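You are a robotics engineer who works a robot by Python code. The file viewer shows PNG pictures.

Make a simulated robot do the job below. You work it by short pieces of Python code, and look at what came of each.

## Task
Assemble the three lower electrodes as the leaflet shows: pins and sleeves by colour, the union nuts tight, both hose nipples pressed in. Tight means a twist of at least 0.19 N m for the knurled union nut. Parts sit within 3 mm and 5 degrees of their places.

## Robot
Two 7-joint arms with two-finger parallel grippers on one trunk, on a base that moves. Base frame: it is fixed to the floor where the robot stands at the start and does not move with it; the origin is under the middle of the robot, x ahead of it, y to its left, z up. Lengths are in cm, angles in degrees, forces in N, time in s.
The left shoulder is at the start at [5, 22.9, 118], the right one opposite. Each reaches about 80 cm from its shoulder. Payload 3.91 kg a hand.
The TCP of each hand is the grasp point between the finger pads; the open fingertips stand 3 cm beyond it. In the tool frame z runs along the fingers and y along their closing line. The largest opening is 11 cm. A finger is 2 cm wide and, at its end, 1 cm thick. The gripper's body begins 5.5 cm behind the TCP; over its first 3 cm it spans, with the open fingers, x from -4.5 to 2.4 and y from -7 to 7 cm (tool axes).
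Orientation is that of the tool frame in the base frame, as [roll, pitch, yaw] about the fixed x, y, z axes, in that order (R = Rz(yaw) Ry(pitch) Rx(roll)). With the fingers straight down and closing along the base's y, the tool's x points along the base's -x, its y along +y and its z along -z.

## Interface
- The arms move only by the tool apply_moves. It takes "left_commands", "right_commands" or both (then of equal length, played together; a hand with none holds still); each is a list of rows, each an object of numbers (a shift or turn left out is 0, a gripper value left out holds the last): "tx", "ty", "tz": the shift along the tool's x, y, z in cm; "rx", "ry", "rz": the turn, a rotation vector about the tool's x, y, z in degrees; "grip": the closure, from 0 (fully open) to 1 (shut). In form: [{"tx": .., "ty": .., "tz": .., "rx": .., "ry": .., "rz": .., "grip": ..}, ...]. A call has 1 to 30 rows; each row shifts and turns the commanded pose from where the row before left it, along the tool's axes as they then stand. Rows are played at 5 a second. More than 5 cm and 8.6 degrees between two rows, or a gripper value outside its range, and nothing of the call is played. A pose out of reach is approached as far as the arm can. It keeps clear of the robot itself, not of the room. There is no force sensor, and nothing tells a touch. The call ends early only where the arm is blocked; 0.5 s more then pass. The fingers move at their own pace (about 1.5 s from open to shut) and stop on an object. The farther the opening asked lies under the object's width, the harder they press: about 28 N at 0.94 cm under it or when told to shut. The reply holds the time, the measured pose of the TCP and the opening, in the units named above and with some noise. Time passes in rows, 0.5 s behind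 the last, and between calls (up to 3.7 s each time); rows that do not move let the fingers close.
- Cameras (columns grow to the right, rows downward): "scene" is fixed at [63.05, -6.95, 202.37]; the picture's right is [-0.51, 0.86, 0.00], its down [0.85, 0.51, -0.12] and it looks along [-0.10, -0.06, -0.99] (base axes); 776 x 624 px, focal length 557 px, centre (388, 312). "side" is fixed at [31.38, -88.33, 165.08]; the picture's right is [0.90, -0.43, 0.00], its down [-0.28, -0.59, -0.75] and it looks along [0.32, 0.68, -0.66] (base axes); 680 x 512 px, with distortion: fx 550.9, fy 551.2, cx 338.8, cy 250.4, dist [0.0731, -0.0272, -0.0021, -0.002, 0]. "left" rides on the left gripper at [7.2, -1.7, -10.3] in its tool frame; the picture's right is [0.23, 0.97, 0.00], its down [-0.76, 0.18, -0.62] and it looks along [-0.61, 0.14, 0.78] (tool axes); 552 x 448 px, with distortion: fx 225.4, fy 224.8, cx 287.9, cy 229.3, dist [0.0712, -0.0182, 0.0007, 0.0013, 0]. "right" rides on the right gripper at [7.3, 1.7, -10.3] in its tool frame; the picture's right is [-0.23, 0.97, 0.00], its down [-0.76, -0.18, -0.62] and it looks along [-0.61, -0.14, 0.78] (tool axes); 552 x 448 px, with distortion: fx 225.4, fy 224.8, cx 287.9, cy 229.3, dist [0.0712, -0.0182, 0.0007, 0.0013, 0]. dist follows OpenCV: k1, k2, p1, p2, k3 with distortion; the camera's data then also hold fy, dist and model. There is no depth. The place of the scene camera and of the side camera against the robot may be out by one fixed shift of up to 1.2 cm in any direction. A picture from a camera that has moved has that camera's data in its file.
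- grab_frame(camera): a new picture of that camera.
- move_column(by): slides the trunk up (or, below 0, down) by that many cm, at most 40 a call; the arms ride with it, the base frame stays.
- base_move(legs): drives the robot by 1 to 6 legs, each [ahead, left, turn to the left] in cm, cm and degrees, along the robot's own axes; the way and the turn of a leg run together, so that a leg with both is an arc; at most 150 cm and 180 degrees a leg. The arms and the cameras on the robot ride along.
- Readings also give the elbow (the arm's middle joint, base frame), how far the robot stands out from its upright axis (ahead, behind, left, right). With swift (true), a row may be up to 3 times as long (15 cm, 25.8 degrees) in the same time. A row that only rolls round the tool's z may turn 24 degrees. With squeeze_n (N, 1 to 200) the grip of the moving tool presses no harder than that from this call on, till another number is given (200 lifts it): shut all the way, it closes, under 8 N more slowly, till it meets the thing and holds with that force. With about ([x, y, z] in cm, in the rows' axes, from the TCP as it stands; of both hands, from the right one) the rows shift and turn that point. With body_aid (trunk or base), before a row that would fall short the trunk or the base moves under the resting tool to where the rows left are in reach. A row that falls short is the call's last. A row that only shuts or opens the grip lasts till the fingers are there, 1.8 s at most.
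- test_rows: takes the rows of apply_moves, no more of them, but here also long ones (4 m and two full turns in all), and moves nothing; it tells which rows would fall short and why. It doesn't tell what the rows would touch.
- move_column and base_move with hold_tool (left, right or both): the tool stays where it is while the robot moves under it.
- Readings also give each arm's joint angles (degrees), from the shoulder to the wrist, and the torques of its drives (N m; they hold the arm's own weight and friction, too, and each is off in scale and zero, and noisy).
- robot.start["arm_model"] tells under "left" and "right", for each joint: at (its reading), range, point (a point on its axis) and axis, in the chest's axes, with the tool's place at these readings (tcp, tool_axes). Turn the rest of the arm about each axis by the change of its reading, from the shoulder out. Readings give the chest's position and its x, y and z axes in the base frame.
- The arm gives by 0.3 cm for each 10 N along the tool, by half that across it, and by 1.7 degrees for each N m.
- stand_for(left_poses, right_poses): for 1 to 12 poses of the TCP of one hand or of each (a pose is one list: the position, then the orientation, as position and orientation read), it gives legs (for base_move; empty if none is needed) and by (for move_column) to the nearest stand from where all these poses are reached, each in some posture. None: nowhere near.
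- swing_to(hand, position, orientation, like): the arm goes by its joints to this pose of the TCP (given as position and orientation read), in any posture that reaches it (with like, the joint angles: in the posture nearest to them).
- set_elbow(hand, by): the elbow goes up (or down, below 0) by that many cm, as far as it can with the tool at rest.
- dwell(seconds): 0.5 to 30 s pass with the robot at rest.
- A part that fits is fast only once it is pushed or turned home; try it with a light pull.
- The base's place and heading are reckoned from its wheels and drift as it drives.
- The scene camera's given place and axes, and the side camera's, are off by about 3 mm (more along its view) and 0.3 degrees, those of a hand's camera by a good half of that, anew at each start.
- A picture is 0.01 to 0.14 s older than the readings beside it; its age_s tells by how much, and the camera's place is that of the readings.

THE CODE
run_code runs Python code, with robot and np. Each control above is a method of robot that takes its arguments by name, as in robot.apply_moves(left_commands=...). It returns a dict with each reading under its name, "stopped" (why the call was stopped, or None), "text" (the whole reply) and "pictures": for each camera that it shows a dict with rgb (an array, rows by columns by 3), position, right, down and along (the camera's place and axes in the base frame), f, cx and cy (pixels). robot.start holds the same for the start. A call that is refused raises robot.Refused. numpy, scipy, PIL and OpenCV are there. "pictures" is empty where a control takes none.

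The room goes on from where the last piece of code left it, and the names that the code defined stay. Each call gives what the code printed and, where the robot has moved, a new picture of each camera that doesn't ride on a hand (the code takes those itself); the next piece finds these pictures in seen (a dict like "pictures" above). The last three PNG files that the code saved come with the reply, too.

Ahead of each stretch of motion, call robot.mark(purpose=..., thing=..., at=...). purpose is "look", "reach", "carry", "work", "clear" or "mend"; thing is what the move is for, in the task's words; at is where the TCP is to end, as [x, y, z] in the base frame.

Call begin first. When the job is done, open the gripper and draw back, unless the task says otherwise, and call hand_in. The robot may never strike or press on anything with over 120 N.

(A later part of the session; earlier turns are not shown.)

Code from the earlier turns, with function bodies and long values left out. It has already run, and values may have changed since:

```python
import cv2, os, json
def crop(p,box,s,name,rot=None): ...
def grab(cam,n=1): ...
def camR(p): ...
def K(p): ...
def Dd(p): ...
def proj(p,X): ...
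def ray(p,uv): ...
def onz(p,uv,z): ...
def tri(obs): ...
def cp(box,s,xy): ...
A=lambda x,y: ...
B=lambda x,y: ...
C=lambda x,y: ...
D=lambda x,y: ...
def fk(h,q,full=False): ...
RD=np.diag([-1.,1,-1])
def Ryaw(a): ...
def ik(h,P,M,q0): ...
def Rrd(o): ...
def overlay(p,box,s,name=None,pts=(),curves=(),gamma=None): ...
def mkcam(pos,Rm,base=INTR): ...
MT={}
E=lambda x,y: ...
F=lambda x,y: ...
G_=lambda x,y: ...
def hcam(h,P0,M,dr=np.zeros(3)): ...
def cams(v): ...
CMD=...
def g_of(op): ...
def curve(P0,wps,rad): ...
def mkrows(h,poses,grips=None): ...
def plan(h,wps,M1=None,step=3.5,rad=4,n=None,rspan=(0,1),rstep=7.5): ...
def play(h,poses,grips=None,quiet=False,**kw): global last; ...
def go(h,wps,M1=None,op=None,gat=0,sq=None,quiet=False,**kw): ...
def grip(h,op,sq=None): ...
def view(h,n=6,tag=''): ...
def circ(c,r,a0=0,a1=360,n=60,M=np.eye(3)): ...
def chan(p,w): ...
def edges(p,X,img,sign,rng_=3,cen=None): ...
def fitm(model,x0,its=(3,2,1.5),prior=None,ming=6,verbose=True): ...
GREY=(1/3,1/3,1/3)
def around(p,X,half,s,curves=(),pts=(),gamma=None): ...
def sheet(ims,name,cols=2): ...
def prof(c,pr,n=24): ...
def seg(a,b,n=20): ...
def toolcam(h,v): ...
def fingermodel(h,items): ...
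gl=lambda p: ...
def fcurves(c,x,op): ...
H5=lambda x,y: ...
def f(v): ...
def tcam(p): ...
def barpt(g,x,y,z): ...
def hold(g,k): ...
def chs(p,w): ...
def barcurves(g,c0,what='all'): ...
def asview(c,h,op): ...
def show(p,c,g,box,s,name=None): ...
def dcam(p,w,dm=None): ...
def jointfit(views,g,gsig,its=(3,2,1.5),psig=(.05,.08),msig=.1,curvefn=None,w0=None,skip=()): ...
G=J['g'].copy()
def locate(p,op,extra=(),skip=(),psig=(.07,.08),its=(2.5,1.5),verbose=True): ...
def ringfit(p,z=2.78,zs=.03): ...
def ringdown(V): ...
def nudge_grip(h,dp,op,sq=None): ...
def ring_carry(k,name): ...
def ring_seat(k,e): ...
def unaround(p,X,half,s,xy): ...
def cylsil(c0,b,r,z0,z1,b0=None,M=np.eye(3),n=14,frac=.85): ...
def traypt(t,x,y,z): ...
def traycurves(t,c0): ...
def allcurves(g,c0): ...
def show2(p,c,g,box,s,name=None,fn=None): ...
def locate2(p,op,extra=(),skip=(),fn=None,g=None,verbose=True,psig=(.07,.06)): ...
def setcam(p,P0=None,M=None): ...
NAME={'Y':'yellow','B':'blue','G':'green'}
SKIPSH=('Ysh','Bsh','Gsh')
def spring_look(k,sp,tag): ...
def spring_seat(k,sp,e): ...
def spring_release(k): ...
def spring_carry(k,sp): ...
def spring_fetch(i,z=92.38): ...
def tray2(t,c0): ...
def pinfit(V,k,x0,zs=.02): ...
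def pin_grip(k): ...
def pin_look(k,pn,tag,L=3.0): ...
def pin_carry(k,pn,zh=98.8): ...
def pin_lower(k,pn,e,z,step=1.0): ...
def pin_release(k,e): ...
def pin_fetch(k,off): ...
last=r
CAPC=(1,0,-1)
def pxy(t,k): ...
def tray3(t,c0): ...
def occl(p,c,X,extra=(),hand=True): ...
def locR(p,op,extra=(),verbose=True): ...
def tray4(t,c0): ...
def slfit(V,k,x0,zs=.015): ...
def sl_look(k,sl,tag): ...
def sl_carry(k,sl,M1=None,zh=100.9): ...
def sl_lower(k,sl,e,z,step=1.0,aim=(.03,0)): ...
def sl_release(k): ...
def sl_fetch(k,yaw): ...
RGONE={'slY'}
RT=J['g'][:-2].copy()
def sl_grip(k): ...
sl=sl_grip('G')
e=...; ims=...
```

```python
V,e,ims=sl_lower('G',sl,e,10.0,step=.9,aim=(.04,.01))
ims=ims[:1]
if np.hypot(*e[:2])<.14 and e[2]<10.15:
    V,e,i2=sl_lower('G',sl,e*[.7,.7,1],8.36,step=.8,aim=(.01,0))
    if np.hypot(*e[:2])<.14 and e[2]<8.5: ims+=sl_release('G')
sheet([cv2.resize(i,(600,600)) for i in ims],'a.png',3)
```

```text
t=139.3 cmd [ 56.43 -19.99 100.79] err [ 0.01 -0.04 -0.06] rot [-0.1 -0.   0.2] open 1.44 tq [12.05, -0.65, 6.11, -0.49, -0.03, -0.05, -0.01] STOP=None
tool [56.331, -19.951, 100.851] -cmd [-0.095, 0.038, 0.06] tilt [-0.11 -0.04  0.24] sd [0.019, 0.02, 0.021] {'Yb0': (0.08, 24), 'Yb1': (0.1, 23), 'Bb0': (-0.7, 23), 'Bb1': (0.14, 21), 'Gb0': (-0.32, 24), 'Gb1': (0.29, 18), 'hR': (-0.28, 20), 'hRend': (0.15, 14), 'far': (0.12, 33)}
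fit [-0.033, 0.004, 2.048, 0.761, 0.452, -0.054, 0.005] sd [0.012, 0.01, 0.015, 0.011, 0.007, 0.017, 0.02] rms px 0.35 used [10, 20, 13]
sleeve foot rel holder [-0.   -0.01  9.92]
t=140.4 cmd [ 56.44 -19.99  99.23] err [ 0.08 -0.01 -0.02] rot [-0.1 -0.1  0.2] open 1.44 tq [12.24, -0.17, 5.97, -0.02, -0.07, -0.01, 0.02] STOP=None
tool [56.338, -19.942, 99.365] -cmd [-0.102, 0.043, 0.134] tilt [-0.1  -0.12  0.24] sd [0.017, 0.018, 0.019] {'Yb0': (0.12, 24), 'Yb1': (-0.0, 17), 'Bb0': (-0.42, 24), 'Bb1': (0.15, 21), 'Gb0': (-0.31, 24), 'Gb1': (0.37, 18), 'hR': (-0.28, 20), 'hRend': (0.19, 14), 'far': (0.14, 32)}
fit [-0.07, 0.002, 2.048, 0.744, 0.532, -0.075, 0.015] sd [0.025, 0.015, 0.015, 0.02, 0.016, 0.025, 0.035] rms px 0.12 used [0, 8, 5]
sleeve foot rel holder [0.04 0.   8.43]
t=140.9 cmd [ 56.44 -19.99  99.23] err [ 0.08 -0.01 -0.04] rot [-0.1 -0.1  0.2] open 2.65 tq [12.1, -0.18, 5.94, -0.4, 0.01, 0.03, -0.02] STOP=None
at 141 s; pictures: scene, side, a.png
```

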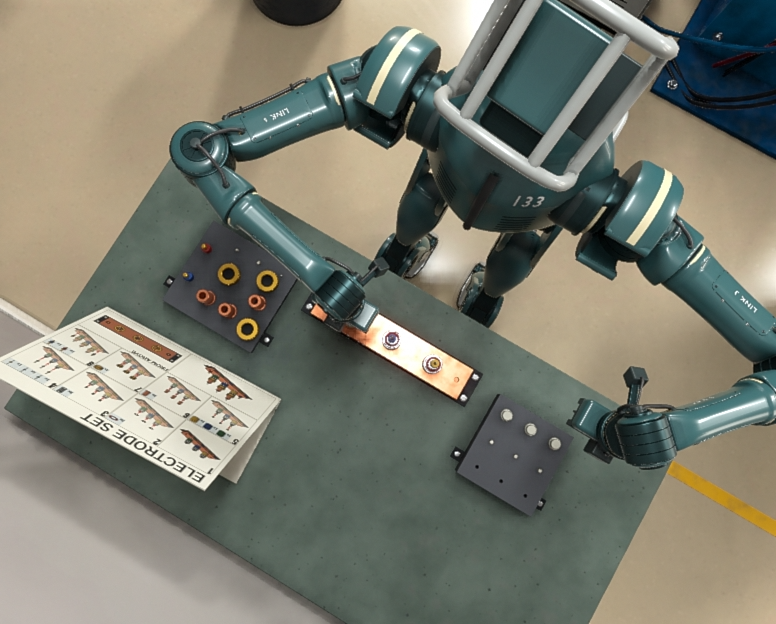

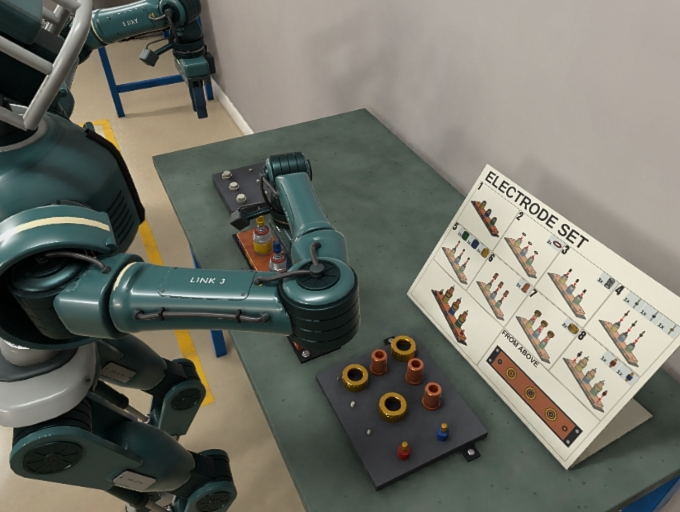

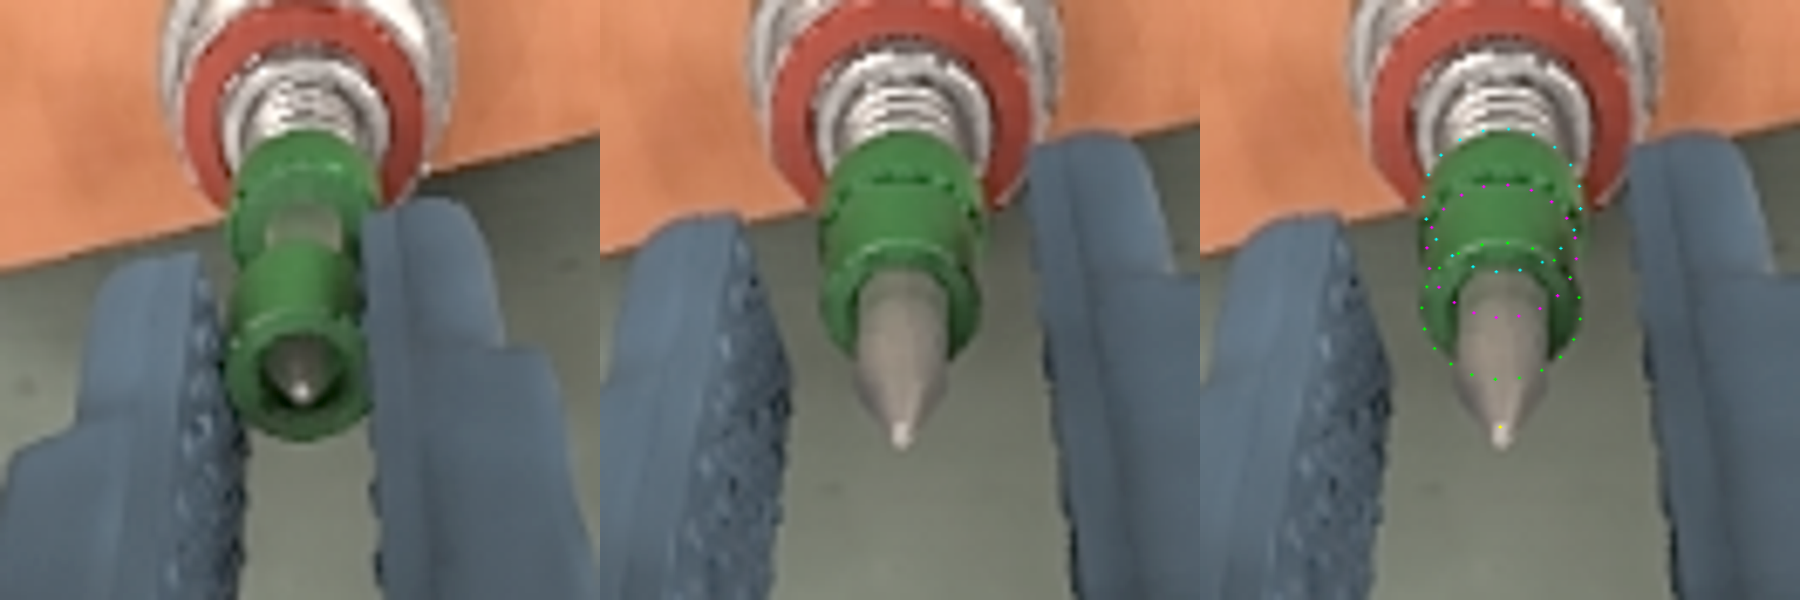

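```python
def capfit(V,x0,zs=.02):
    "cap top centre in the tool frame, and its foot centre"
    c=tcam(V); im=chs(V,CAPC); g_=chs(V,GREY); a=np.degrees(np.arctan2(MT['right'][1],MT['right'][0]))
    def m(x):
        T=x[:3]; Bt=np.array([x[3],x[4],x[2]+RT[4]-RT[7]])
        return [(c,circ(T,RT[3],a+180-45,a+180+45,16),im,-1,T),(c,circ(T,RT[5],n=24),g_,1,T),(c,circ(Bt,RT[6],a-45,a+45,20),im,-1,Bt)]
    return fitm(m,np.r_[x0[:3],x0[:2]],its=(2.5,1.5),prior=lambda y:[(y[2]-x0[2])/zs,(y[3]-y[0])/.15,(y[4]-y[1])/.05])[0]
def cap_fetch(nm):
    t=pxy(RT,nm)+[.09,-.04]; robot.mark(purpose='reach',thing='copper electrode cap',at=[*t,91.3])
    P=CMD['right'][0]
    wp=[[P[0],P[1],105.3]]+([[57.5,-26,104.3]] if P[1]>-15 else [])+[[*t,99.5],[*t,91.27]]
    go('right',wp,M1=RD,rad=3.5,step=4,op=3.5,gat=.25)
    V=locR(view('right',6,'cap down '+nm),3.5); top=np.r_[pxy(RT,nm),RT[0]+RT[4]]; e=V['M'].T@(top-V['P']); print('cap in tool',e)
    x=capfit(V,e); return V,x,around(V,top-[0,0,1.5],60,6)
V,x,i1=cap_fetch('cap1'); sheet([i1],'a.png',1)
```

```text
t=143.8 cmd [ 63.99 -38.45  91.27] err [ 0.03 -0.07 -0.14] rot [ 0.  -0.1  0.1] open 3.53 tq [11.91, 0.53, 6.25, 0.11, 0.04, -0.06, -0.09] STOP=None
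tool [63.897, -38.433, 91.303] -cmd [-0.093, 0.02, 0.033] tilt [-0.04 -0.07  0.13] sd [0.008, 0.007, 0.015] {'cap1t': 0.02, 'cap1i': -0.25, 'cap1f': 0.59, 'cap3f': -0.37, 'nut1t': 0.19, 'nut1i': -0.16, 'nut2t': 0.19, 'nut2i': -0.06, 'nut3t': 0.79, 'nut3i': 0.05, 'nipRl': -0.08, 'nipRr': -0.5, 'nipRs': 0.26, 'nipBl': 0.02, 'nipBr': 0.14, 'nipBs': 0.31, 'edy': -0.87}
cap in tool [-0.    0.02  0.77]
fit [0.002, 0.015, 0.762, -0.091, -0.008] sd [0.014, 0.007, 0.019, 0.011, 0.014] rms px 0.26 used [14, 24, 20]
at 144 s; pictures: scene, side, a.png
```

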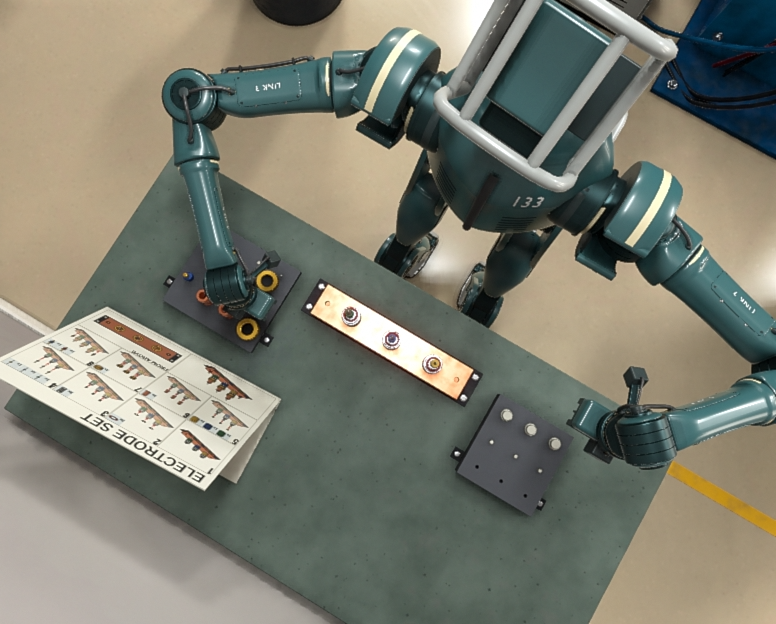

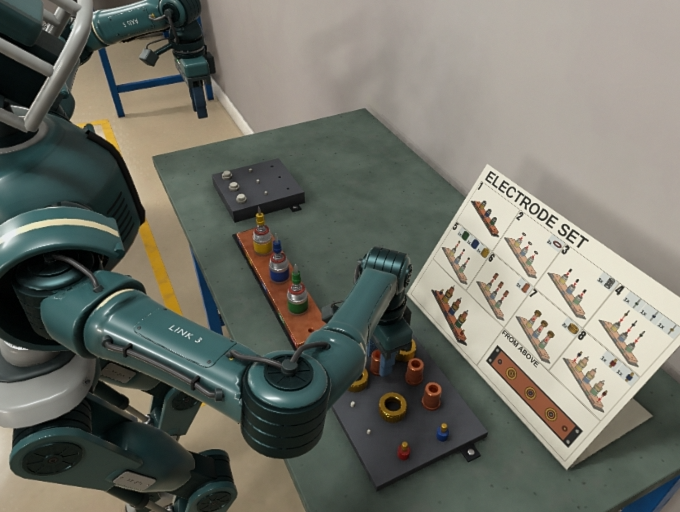

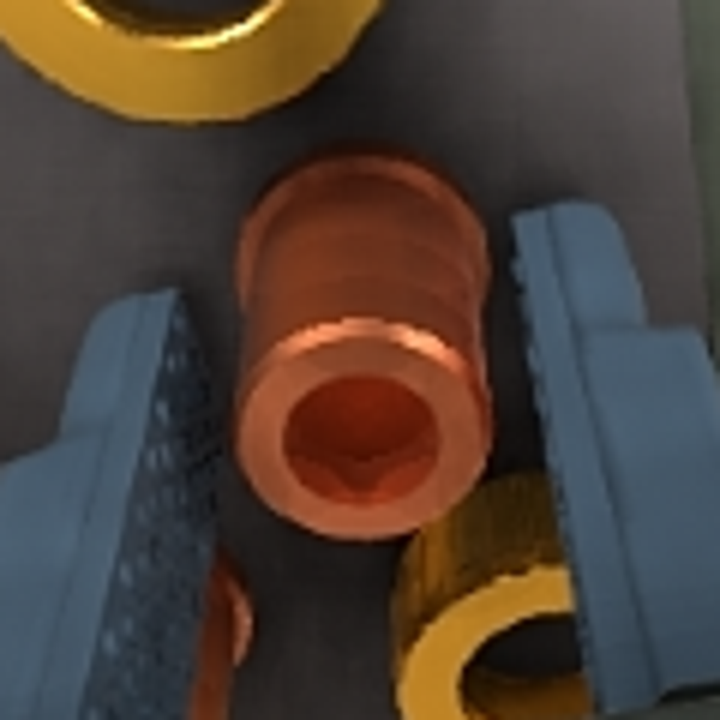

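```python
def cap_look(k,cp_,tag):
    V=locate(view('right',8,tag),2.45,[(0,0,1.6,.6,4.9)],skip=SKIPSH); b=hold(G,k)
    x=capfit(V,cp_); w=lambda z:V['P']+V['M']@(np.r_[x[0],x[1]*.6,x[2]]+[0,0,z])
    e=w(4.05)-b; print('cap foot rel holder',e)
    cv=[circ(w(0),.77,n=20),circ(w(3.92),1.43,n=24),circ(b+[0,0,9.68],.745,n=24),(b+[0,0,11.6])[None]]
    return V,e,[around(V,b+[0,0,9.8],56,6,gamma=.7),around(V,b+[0,0,9.8],56,6,cv,gamma=.7)]
def cap_carry(k,nm,x):
    grip('right',0,sq=15); RGONE.add(nm)
    V=setcam(view('right',6,'cap gripped '+k)); x=capfit(V,x)[:3]
    assert 2.3<last['right_opening']<2.6
    b=hold(G,k); robot.mark(purpose='carry',thing='copper cap to the %s holder'%NAME[k],at=[b[0],b[1],93.4+4.05+x[2]])
    P0=CMD['right'][0]; t=b[:2]+[x[0]+.09,-0.03]; zt=99.8+4.05+x[2]
    go('right',[P0+[0,0,7.5],[58,-28,106],[*t,106.3],[*t,zt]] if k!='G' else [P0+[0,0,7.5],[59,-30,106],[*t,106.5],[*t,zt]],rad=4,step=4)
    return (x,)+cap_look(k,x,'cap over '+k)
cp_,V,e,ims=cap_carry('Y','cap1',x); sheet(ims,'a.png')
```

```text
t=144.8 cmd [ 63.99 -38.45  91.27] err [-0.09  0.1   0.14] rot [ 0.  -0.1  0.1] open 2.58 tq [11.51, -0.17, 6.3, 0.09, -0.02, 0.0, -0.03] STOP=None
fit [0.045, 0.002, 0.769, -0.074, -0.001] sd [0.015, 0.007, 0.02, 0.012, 0.018] rms px 0.29 used [13, 23, 20]
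t=148.7 cmd [ 56.35  -0.94 104.62] err [ 0.15  0.08 -0.01] rot [ 0.  -0.1  0.1] open 2.51 tq [13.76, 0.69, 6.7, -1.68, 0.09, 0.09, -0.09] STOP=None
tool [56.357, -0.915, 104.748] -cmd [0.003, 0.026, 0.129] tilt [-0.06 -0.1   0.16] sd [0.023, 0.023, 0.026] {'Yb0': (0.25, 24), 'Yb1': (0.28, 24), 'Bb0': (-0.6, 24), 'Bb1': (0.09, 21), 'Gb0': (-0.07, 24), 'Gb1': (0.04, 22), 'hL': (-0.47, 20), 'hLend': (0.06, 14), 'hRend': (0.03, 6), 'far': (0.12, 39)}
fit [0.037, 0.003, 0.783, -0.101, 0.171] sd [0.018, 0.007, 0.025, 0.016, 0.019] rms px 0.47 used [16, 24, 17]
cap foot rel holder [ 0.11 -0.01 12.43]
at 149 s; pictures: scene, side, a.png
```

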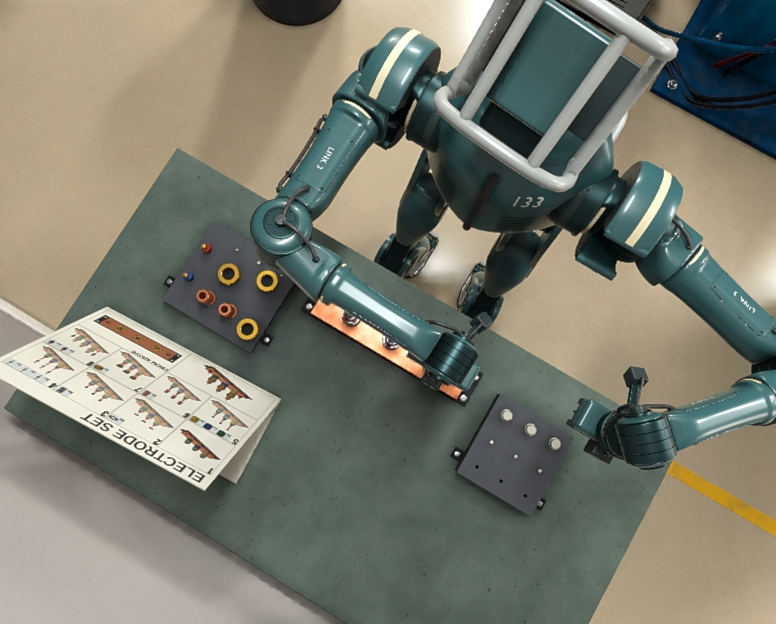

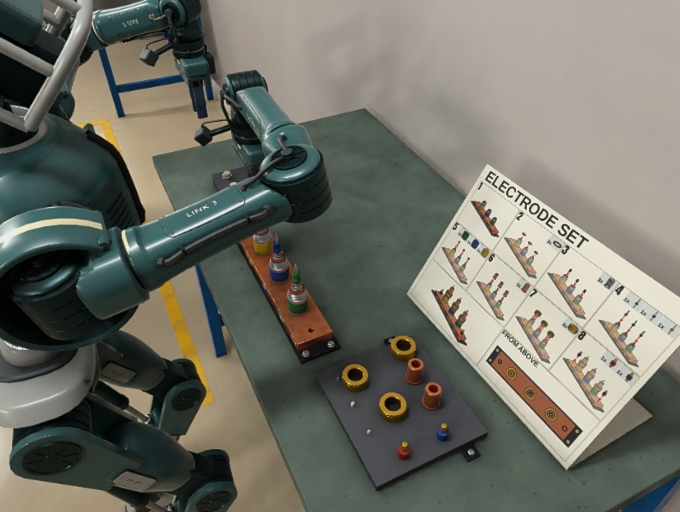

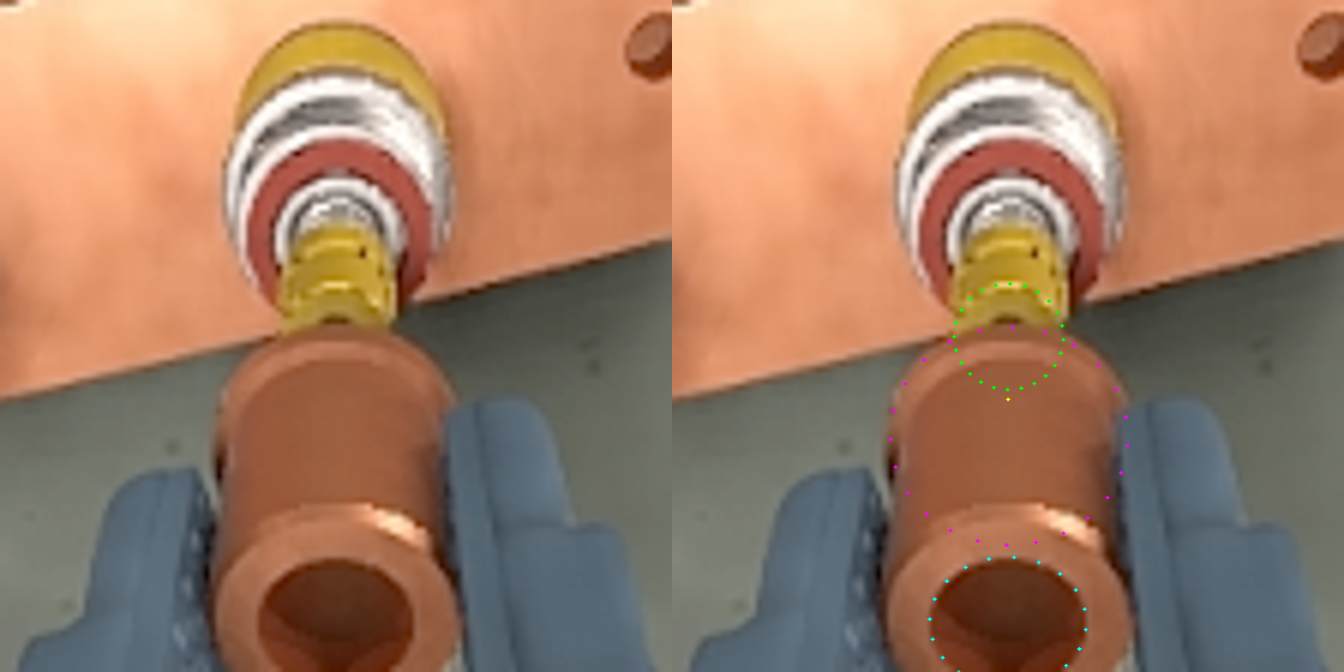

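```python
def cap_lower(k,cp_,e,z,step=1.2,aim=(.01,0)):
    P=CMD['right'][0]; t=P-[e[0]-aim[0],e[1]-aim[1],0]; dz=e[2]-z
    go('right',[t-[0,0,min(.8,dz*.2)],t-[0,0,dz]],step=step,rad=.3)
    return cap_look(k,cp_,'cap on '+k)
V,e,ims=cap_lower('Y',cp_,e,7.6,aim=(.03,0)); sheet(ims,'a.png')
```

```text
t=150.1 cmd [56.27 -0.93 99.79] err [ 0.08  0.03 -0.12] rot [ 0.  -0.1  0.1] open 2.51 tq [13.44, 0.96, 6.68, -0.85, -0.04, -0.05, -0.06] STOP=None
tool [56.21, -0.83, 99.89] -cmd [-0.065, 0.105, 0.103] tilt [-0.07 -0.09  0.17] sd [0.017, 0.017, 0.021] {'Yb0': (0.17, 24), 'Yb1': (0.26, 24), 'Bb0': (-0.19, 24), 'Bb1': (0.12, 21), 'Gb0': (-0.11, 21), 'Gb1': (0.02, 22), 'hL': (-0.48, 20), 'hLend': (0.05, 14), 'hRend': (0.12, 6), 'far': (0.17, 25)}
fit [0.038, 0.004, 0.783, 0.053, 0.058] sd [0.018, 0.008, 0.024, 0.012, 0.016] rms px 0.3 used [16, 24, 20]
cap foot rel holder [-0.04  0.08  7.57]
at 150 s; pictures: scene, side, a.png
```

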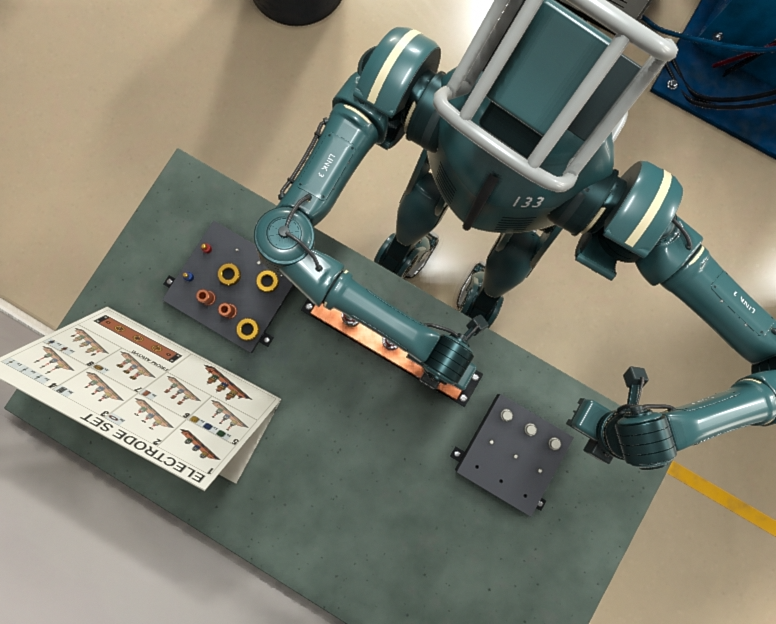

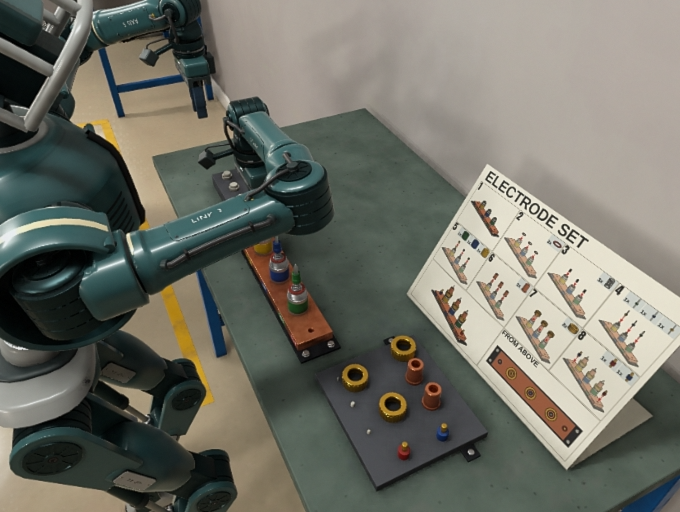

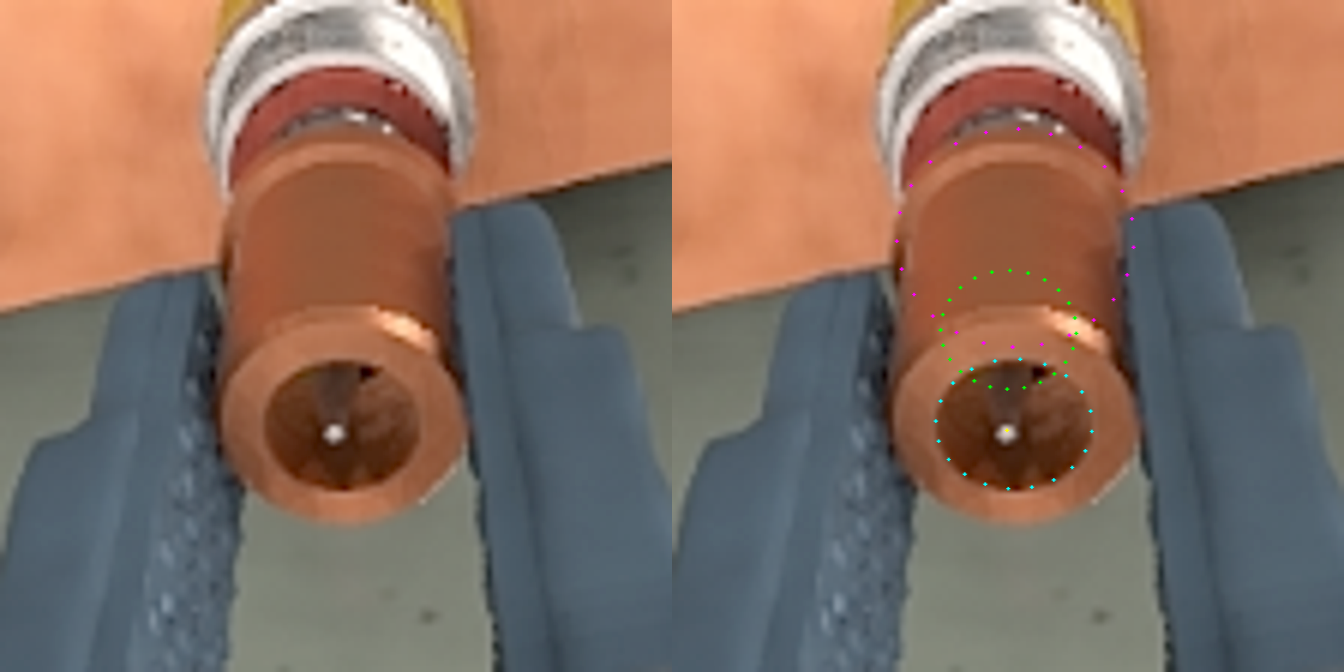

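```python
V,e,ims=cap_lower('Y',cp_,e*[.8,.85,1],5.95,step=.5); sheet(ims,'a.png')
```

```text
t=151.4 cmd [56.32 -1.   98.16] err [ 0.13 -0.02  0.03] rot [ 0.  -0.1  0.1] open 2.51 tq [13.33, 0.85, 6.55, -0.78, -0.04, -0.07, -0.04] STOP=None
tool [56.295, -0.936, 98.32] -cmd [-0.022, 0.065, 0.156] tilt [-0.09 -0.1   0.18] sd [0.016, 0.015, 0.019] {'Yb0': (0.17, 24), 'Yb1': (0.31, 24), 'Bb0': (-0.16, 24), 'Bb1': (0.16, 22), 'Gb0': (-0.17, 20), 'Gb1': (-0.02, 23), 'hL': (-0.47, 20), 'hLend': (0.03, 14), 'hRend': (0.07, 6), 'far': (0.17, 23)}
fit [0.032, 0.014, 0.786, -0.076, 0.107] sd [0.019, 0.009, 0.026, 0.014, 0.02] rms px 0.47 used [16, 22, 17]
cap foot rel holder [ 0.05 -0.02  6.  ]
at 151 s; pictures: scene, side, a.png
```

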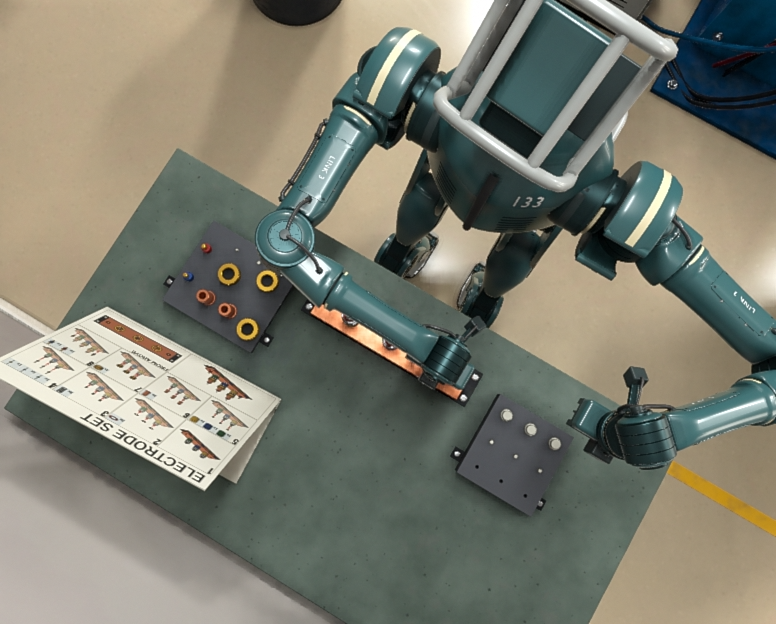

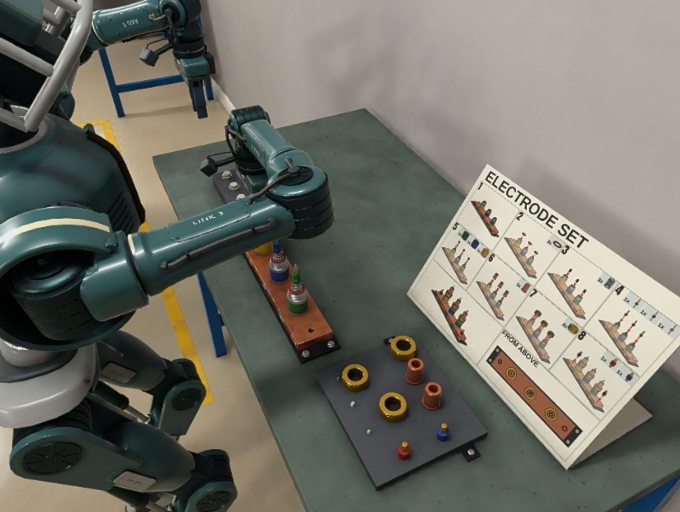

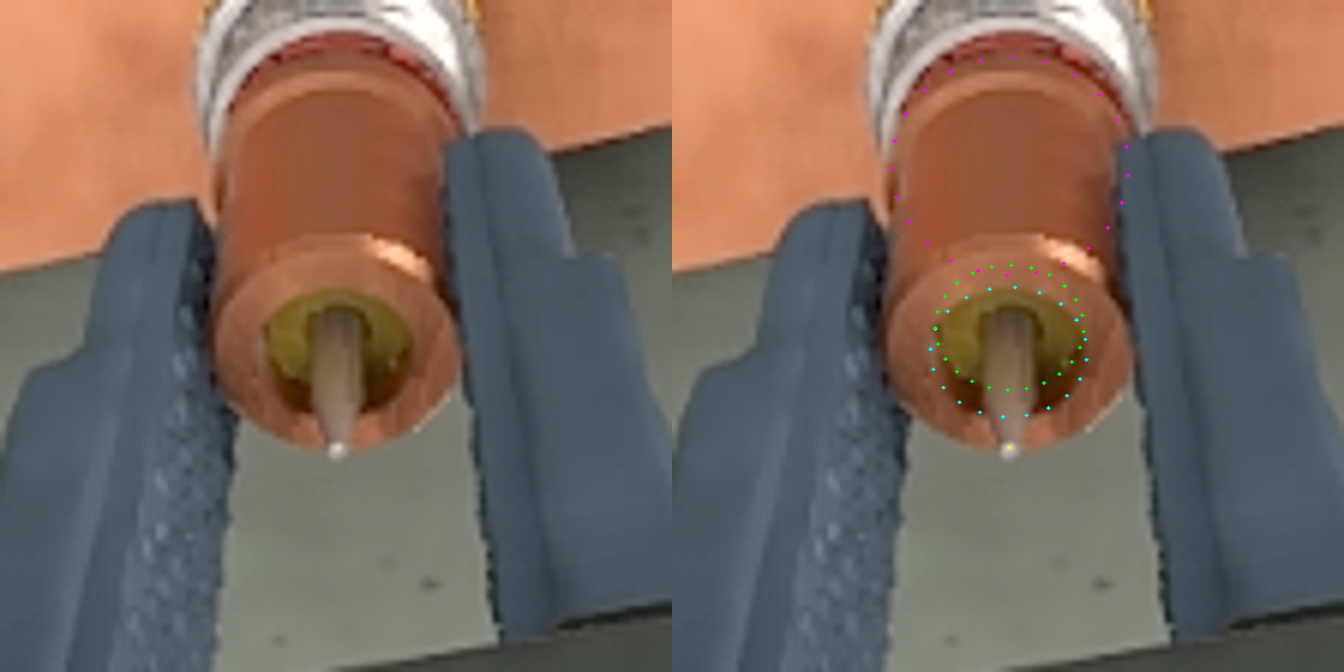

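```python
def captop(V,k):
    "free cap: top centre in the world, from its bore and outer edge"
    b=hold(G,k); im=chs(V,CAPC); g_=chs(V,GREY); a=np.degrees(np.arctan2(*(V['position']-b)[1::-1]))
    m=lambda x:[(V,circ(x[:3],RT[3],a+180-70,a+180-15,12),im,-1,x[:3]),(V,circ(x[:3],RT[3],a+180+15,a+180+70,12),im,-1,x[:3]),(V,circ(x[:3],RT[5],a+20,a+150,14),g_,1,x[:3]),(V,circ(x[:3],RT[5],a-150,a-20,14),g_,1,x[:3])]
    x=fitm(m,b+[0,0,9.9],its=(3,2,1.5),prior=lambda y:(y[:2]-b[:2])/.06,verbose=False)[0]; print('cap top rel holder',x-b); return x
def cap_release(k):
    b=hold(G,k); robot.mark(purpose='clear',thing='copper cap on the %s holder'%NAME[k],at=[b[0],b[1],103])
    grip('right',3.5); V=locate(view('right',8,'cap released '+k),3.5,[(0,0,1.6,.6,4.9)],skip=SKIPSH,verbose=False); captop(V,k)
    cv=[circ(b+[0,0,5.9+z],r_,n=20) for z,r_ in((4.05,.77),(4.05,1.23),(.13,1.43))]+[(b+[0,0,11.6])[None]]
    return [around(V,b+[0,0,8.8],56,6,gamma=.7),around(V,b+[0,0,8.8],56,6,cv,gamma=.7)]
go('right',[CMD['right'][0]+[-.03,.01,-.2]],n=2)
V,e,ims=cap_look('Y',cp_,'cap seated Y'); ims=cap_release('Y'); sheet(ims,'a.png')
```

```text
t=152.1 cmd [56.29 -0.99 97.96] err [ 0.   -0.01 -0.03] rot [ 0.  -0.1  0.1] open 2.51 tq [13.28, -0.15, 6.43, -0.98, -0.03, -0.01, 0.01] STOP=None
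tool [56.167, -0.89, 98.094] -cmd [-0.12, 0.101, 0.13] tilt [-0.09 -0.09  0.16] sd [0.016, 0.014, 0.019] {'Yb0': (0.15, 24), 'Yb1': (0.29, 24), 'Bb0': (-0.2, 24), 'Bb1': (0.12, 22), 'Gb0': (-0.14, 21), 'Gb1': (0.06, 23), 'hL': (-0.44, 20), 'hLend': (0.05, 14), 'hRend': (0.09, 6), 'far': (0.14, 23)}
fit [0.066, 0.012, 0.759, 0.106, 0.064] sd [0.016, 0.007, 0.022, 0.01, 0.012] rms px 0.22 used [15, 18, 20]
cap foot rel holder [-0.11  0.02  5.8 ]
t=152.7 cmd [56.29 -0.99 97.96] err [ 0.01 -0.01 -0.03] rot [ 0.  -0.1  0.1] open 3.54 tq [13.4, 0.56, 6.44, -0.73, 0.05, 0.02, -0.02] STOP=None
cap top rel holder [-0.13  0.04  9.81]
at 153 s; pictures: scene, side, a.png
```

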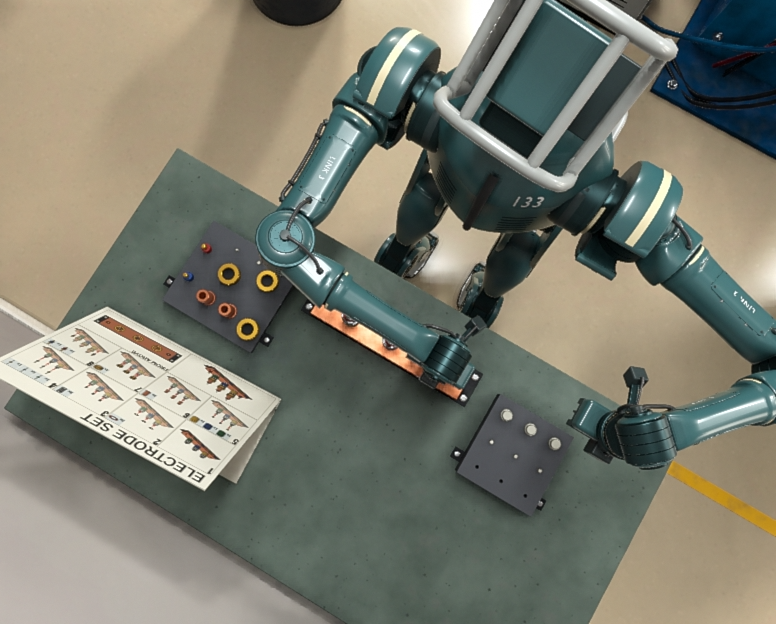

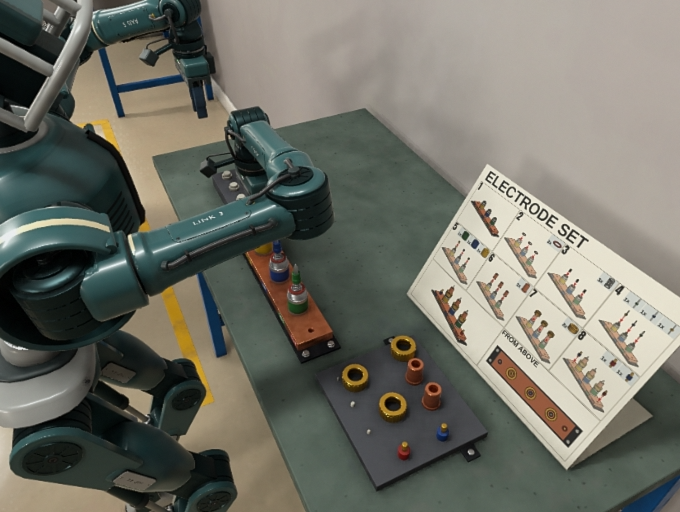

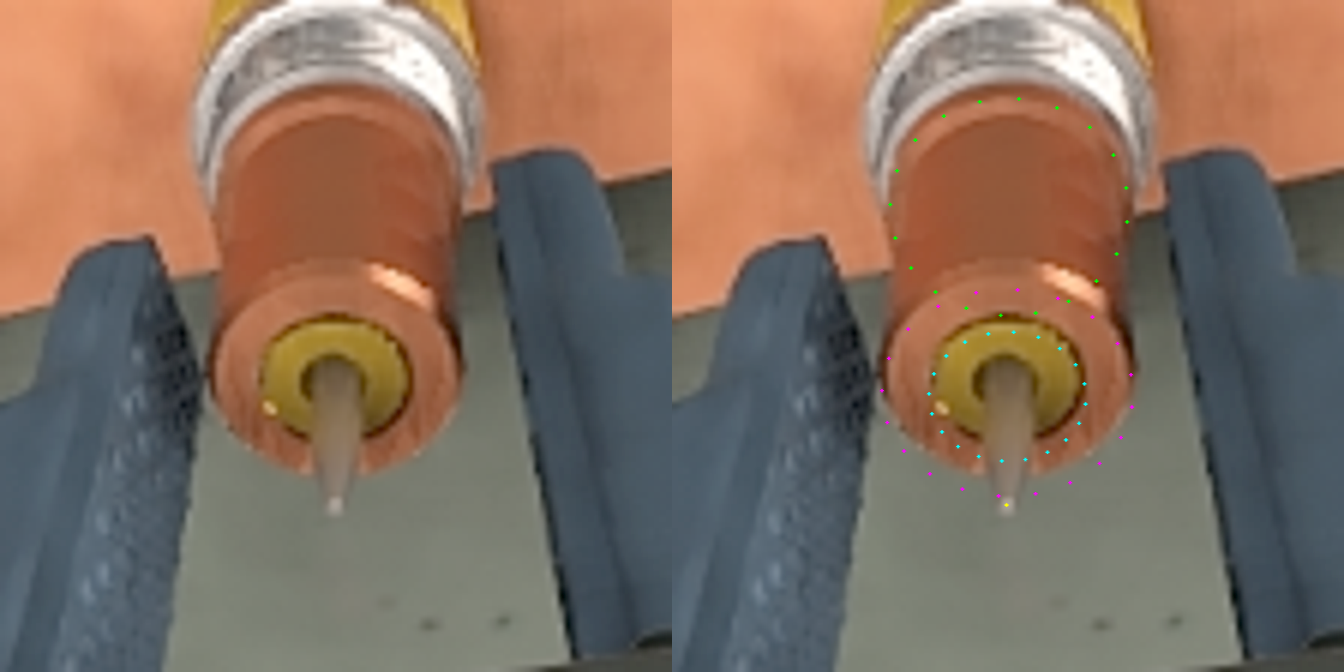

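```python
V,x,i1=cap_fetch('cap2')
if np.abs(x[:2]).max()<.25:
    cp_,V,e,ims=cap_carry('B','cap2',x); sheet([cv2.resize(i,(600,600)) for i in [i1]+ims],'a.png',3)
```

```text
t=157.0 cmd [ 68.56 -42.73  91.27] err [ 0.02 -0.02  0.04] rot [ 0.  -0.1  0.1] open 3.54 tq [12.7, 0.25, 6.34, 0.12, -0.03, -0.04, 0.01] STOP=None
tool [68.386, -42.778, 91.397] -cmd [-0.174, -0.046, 0.127] tilt [-0.07 -0.05  0.13] sd [0.007, 0.007, 0.011] {'cap2t': 0.03, 'cap2i': -0.23, 'cap2f': 0.02, 'cap3t': 0.19, 'cap3i': -0.19, 'cap3f': -0.34, 'nut2t': 0.33, 'nut2i': -0.14, 'nut3t': 0.22, 'nut3i': 0.0, 'nipRl': 0.01, 'nipBl': 0.19, 'nipBr': -0.15, 'nipBs': 0.36, 'edy': -0.6, 'edx': 0.04}
cap in tool [-0.08  0.09  0.86]
fit [-0.084, 0.072, 0.86, -0.086, 0.092] sd [0.014, 0.007, 0.019, 0.014, 0.018] rms px 0.37 used [16, 24, 20]
t=158.0 cmd [ 68.56 -42.73  91.27] err [ 0.01 -0.01  0.04] rot [ 0.  -0.1  0.1] open 2.52 tq [12.93, 0.05, 6.14, -0.09, 0.01, 0.01, -0.03] STOP=None
fit [-0.098, -0.005, 0.862, -0.09, 0.034] sd [0.014, 0.007, 0.019, 0.015, 0.019] rms px 0.31 used [16, 24, 20]
t=161.6 cmd [ 56.29 -10.46 104.71] err [-0.08  0.17 -0.2 ] rot [ 0.  -0.1  0.1] open 2.52 tq [13.06, 0.91, 6.51, -1.04, 0.04, -0.04, -0.07] STOP=None
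tool [56.129, -10.386, 104.831] -cmd [-0.158, 0.074, 0.119] tilt [ 0.   -0.07  0.2 ] sd [0.023, 0.023, 0.022] {'Yb0': (0.18, 24), 'Yb1': (0.11, 24), 'Bb0': (-0.33, 24), 'Bb1': (0.19, 18), 'Gb0': (-0.48, 24), 'Gb1': (0.12, 20), 'hL': (-0.3, 20), 'hLend': (0.37, 14), 'hR': (0.02, 14), 'hRend': (0.15, 11), 'far': (0.07, 36)}
fit [-0.102, -0.003, 0.865, -0.054, 0.057] sd [0.014, 0.007, 0.019, 0.011, 0.013] rms px 0.28 used [16, 24, 18]
cap foot rel holder [-0.06  0.04 12.43]
at 162 s; pictures: scene, side, a.png
```

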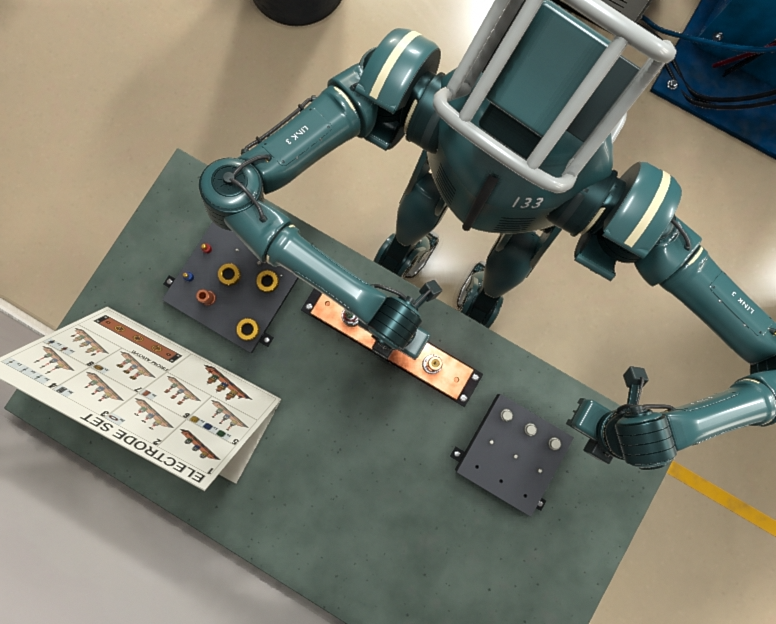

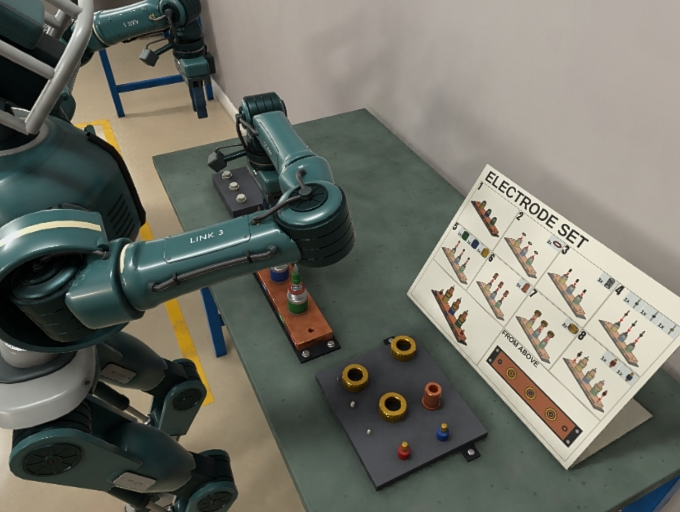

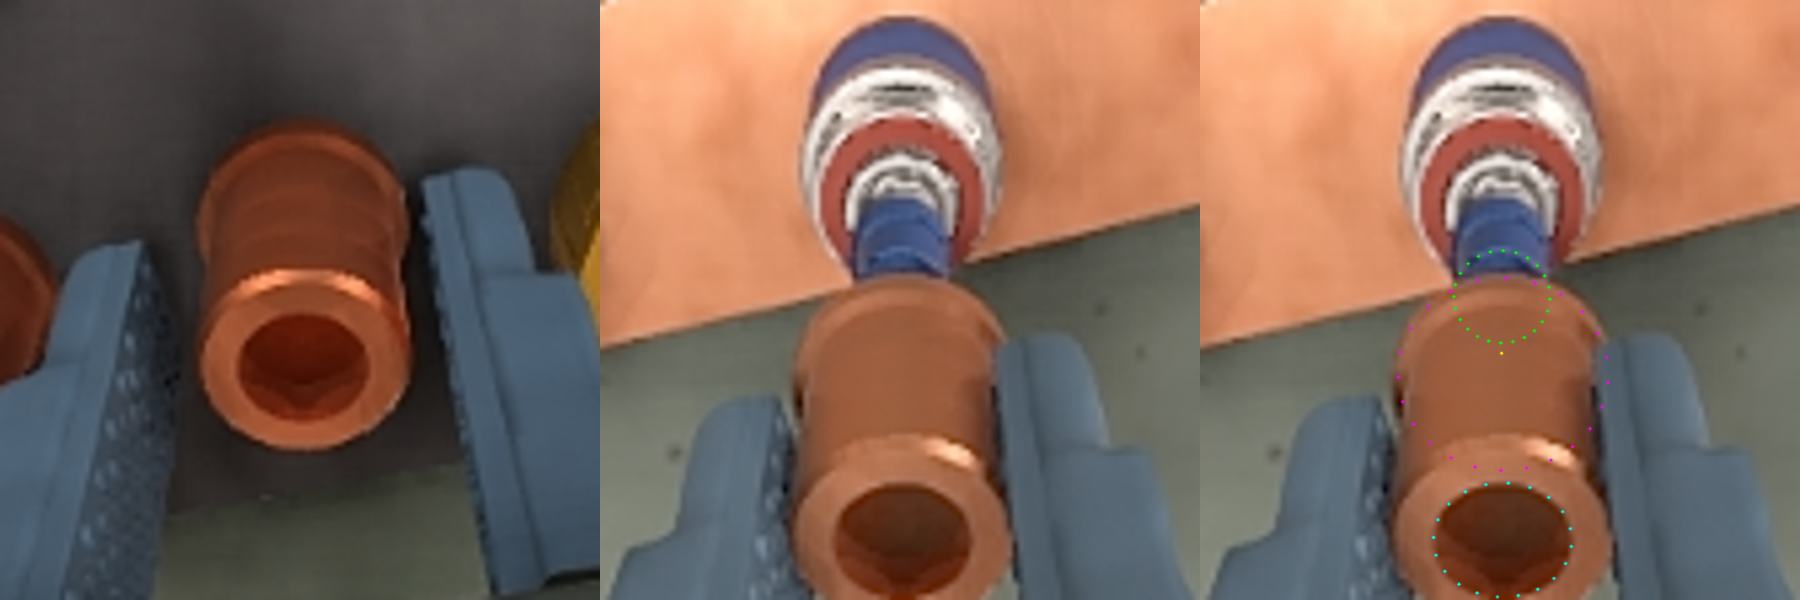

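```python
V,e,ims=cap_lower('B',cp_,e*[.8,.8,1],7.5,aim=(.01,0))
if np.hypot(*e[:2])<.16:
    V,e,ims=cap_lower('B',cp_,e*[.75,.75,1],5.72,step=.55)
b=hold(G,'Y'); cv=[circ(b+[0,0,z],r_,n=30) for z,r_ in((9.68,.77),(9.68,1.23),(5.8,1.45),(5.42,1.63))]
ims+=[around(V,b+[0,0,7],56,6),around(V,b+[0,0,7],56,6,cv)]
sheet(ims,'a.png')
```

```text
t=163.0 cmd [ 56.34 -10.49  99.78] err [ 0.09  0.02 -0.06] rot [-0.  -0.   0.1] open 2.52 tq [13.37, 0.58, 6.51, -0.75, -0.02, -0.05, -0.03] STOP=None
tool [56.256, -10.445, 99.895] -cmd [-0.088, 0.049, 0.116] tilt [-0.06 -0.02  0.21] sd [0.017, 0.017, 0.016] {'Yb0': (0.06, 23), 'Yb1': (0.15, 24), 'Bb0': (-0.51, 24), 'Bb1': (0.21, 20), 'Gb0': (-0.16, 24), 'Gb1': (0.04, 21), 'hL': (-0.32, 20), 'hLend': (0.13, 13), 'hR': (-0.1, 13), 'hRend': (0.24, 9), 'far': (0.13, 27)}
fit [-0.098, -0.007, 0.866, -0.066, 0.06] sd [0.015, 0.008, 0.019, 0.01, 0.013] rms px 0.27 used [16, 20, 19]
cap foot rel holder [ 0.06 -0.02  7.5 ]
t=164.3 cmd [ 56.31 -10.48  98.  ] err [-0.02  0.11  0.01] rot [-0.  -0.   0.1] open 2.52 tq [12.98, 0.59, 6.57, -0.63, -0.05, -0.04, -0.03] STOP=None
tool [56.161, -10.422, 98.148] -cmd [-0.148, 0.055, 0.145] tilt [-0.07 -0.03  0.21] sd [0.015, 0.015, 0.014] {'Yb0': (-0.0, 24), 'Yb1': (0.15, 24), 'Bb0': (-0.59, 24), 'Bb1': (0.25, 20), 'Gb0': (-0.08, 24), 'Gb1': (0.11, 21), 'hL': (-0.34, 20), 'hLend': (0.18, 13), 'hR': (-0.09, 13), 'hRend': (0.24, 10), 'far': (0.16, 26)}
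fit [-0.102, -0.009, 0.863, 0.101, 0.063] sd [0.014, 0.007, 0.019, 0.009, 0.011] rms px 0.21 used [13, 21, 20]
cap foot rel holder [-0.03 -0.    5.75]
at 164 s; pictures: scene, side, a.png
```

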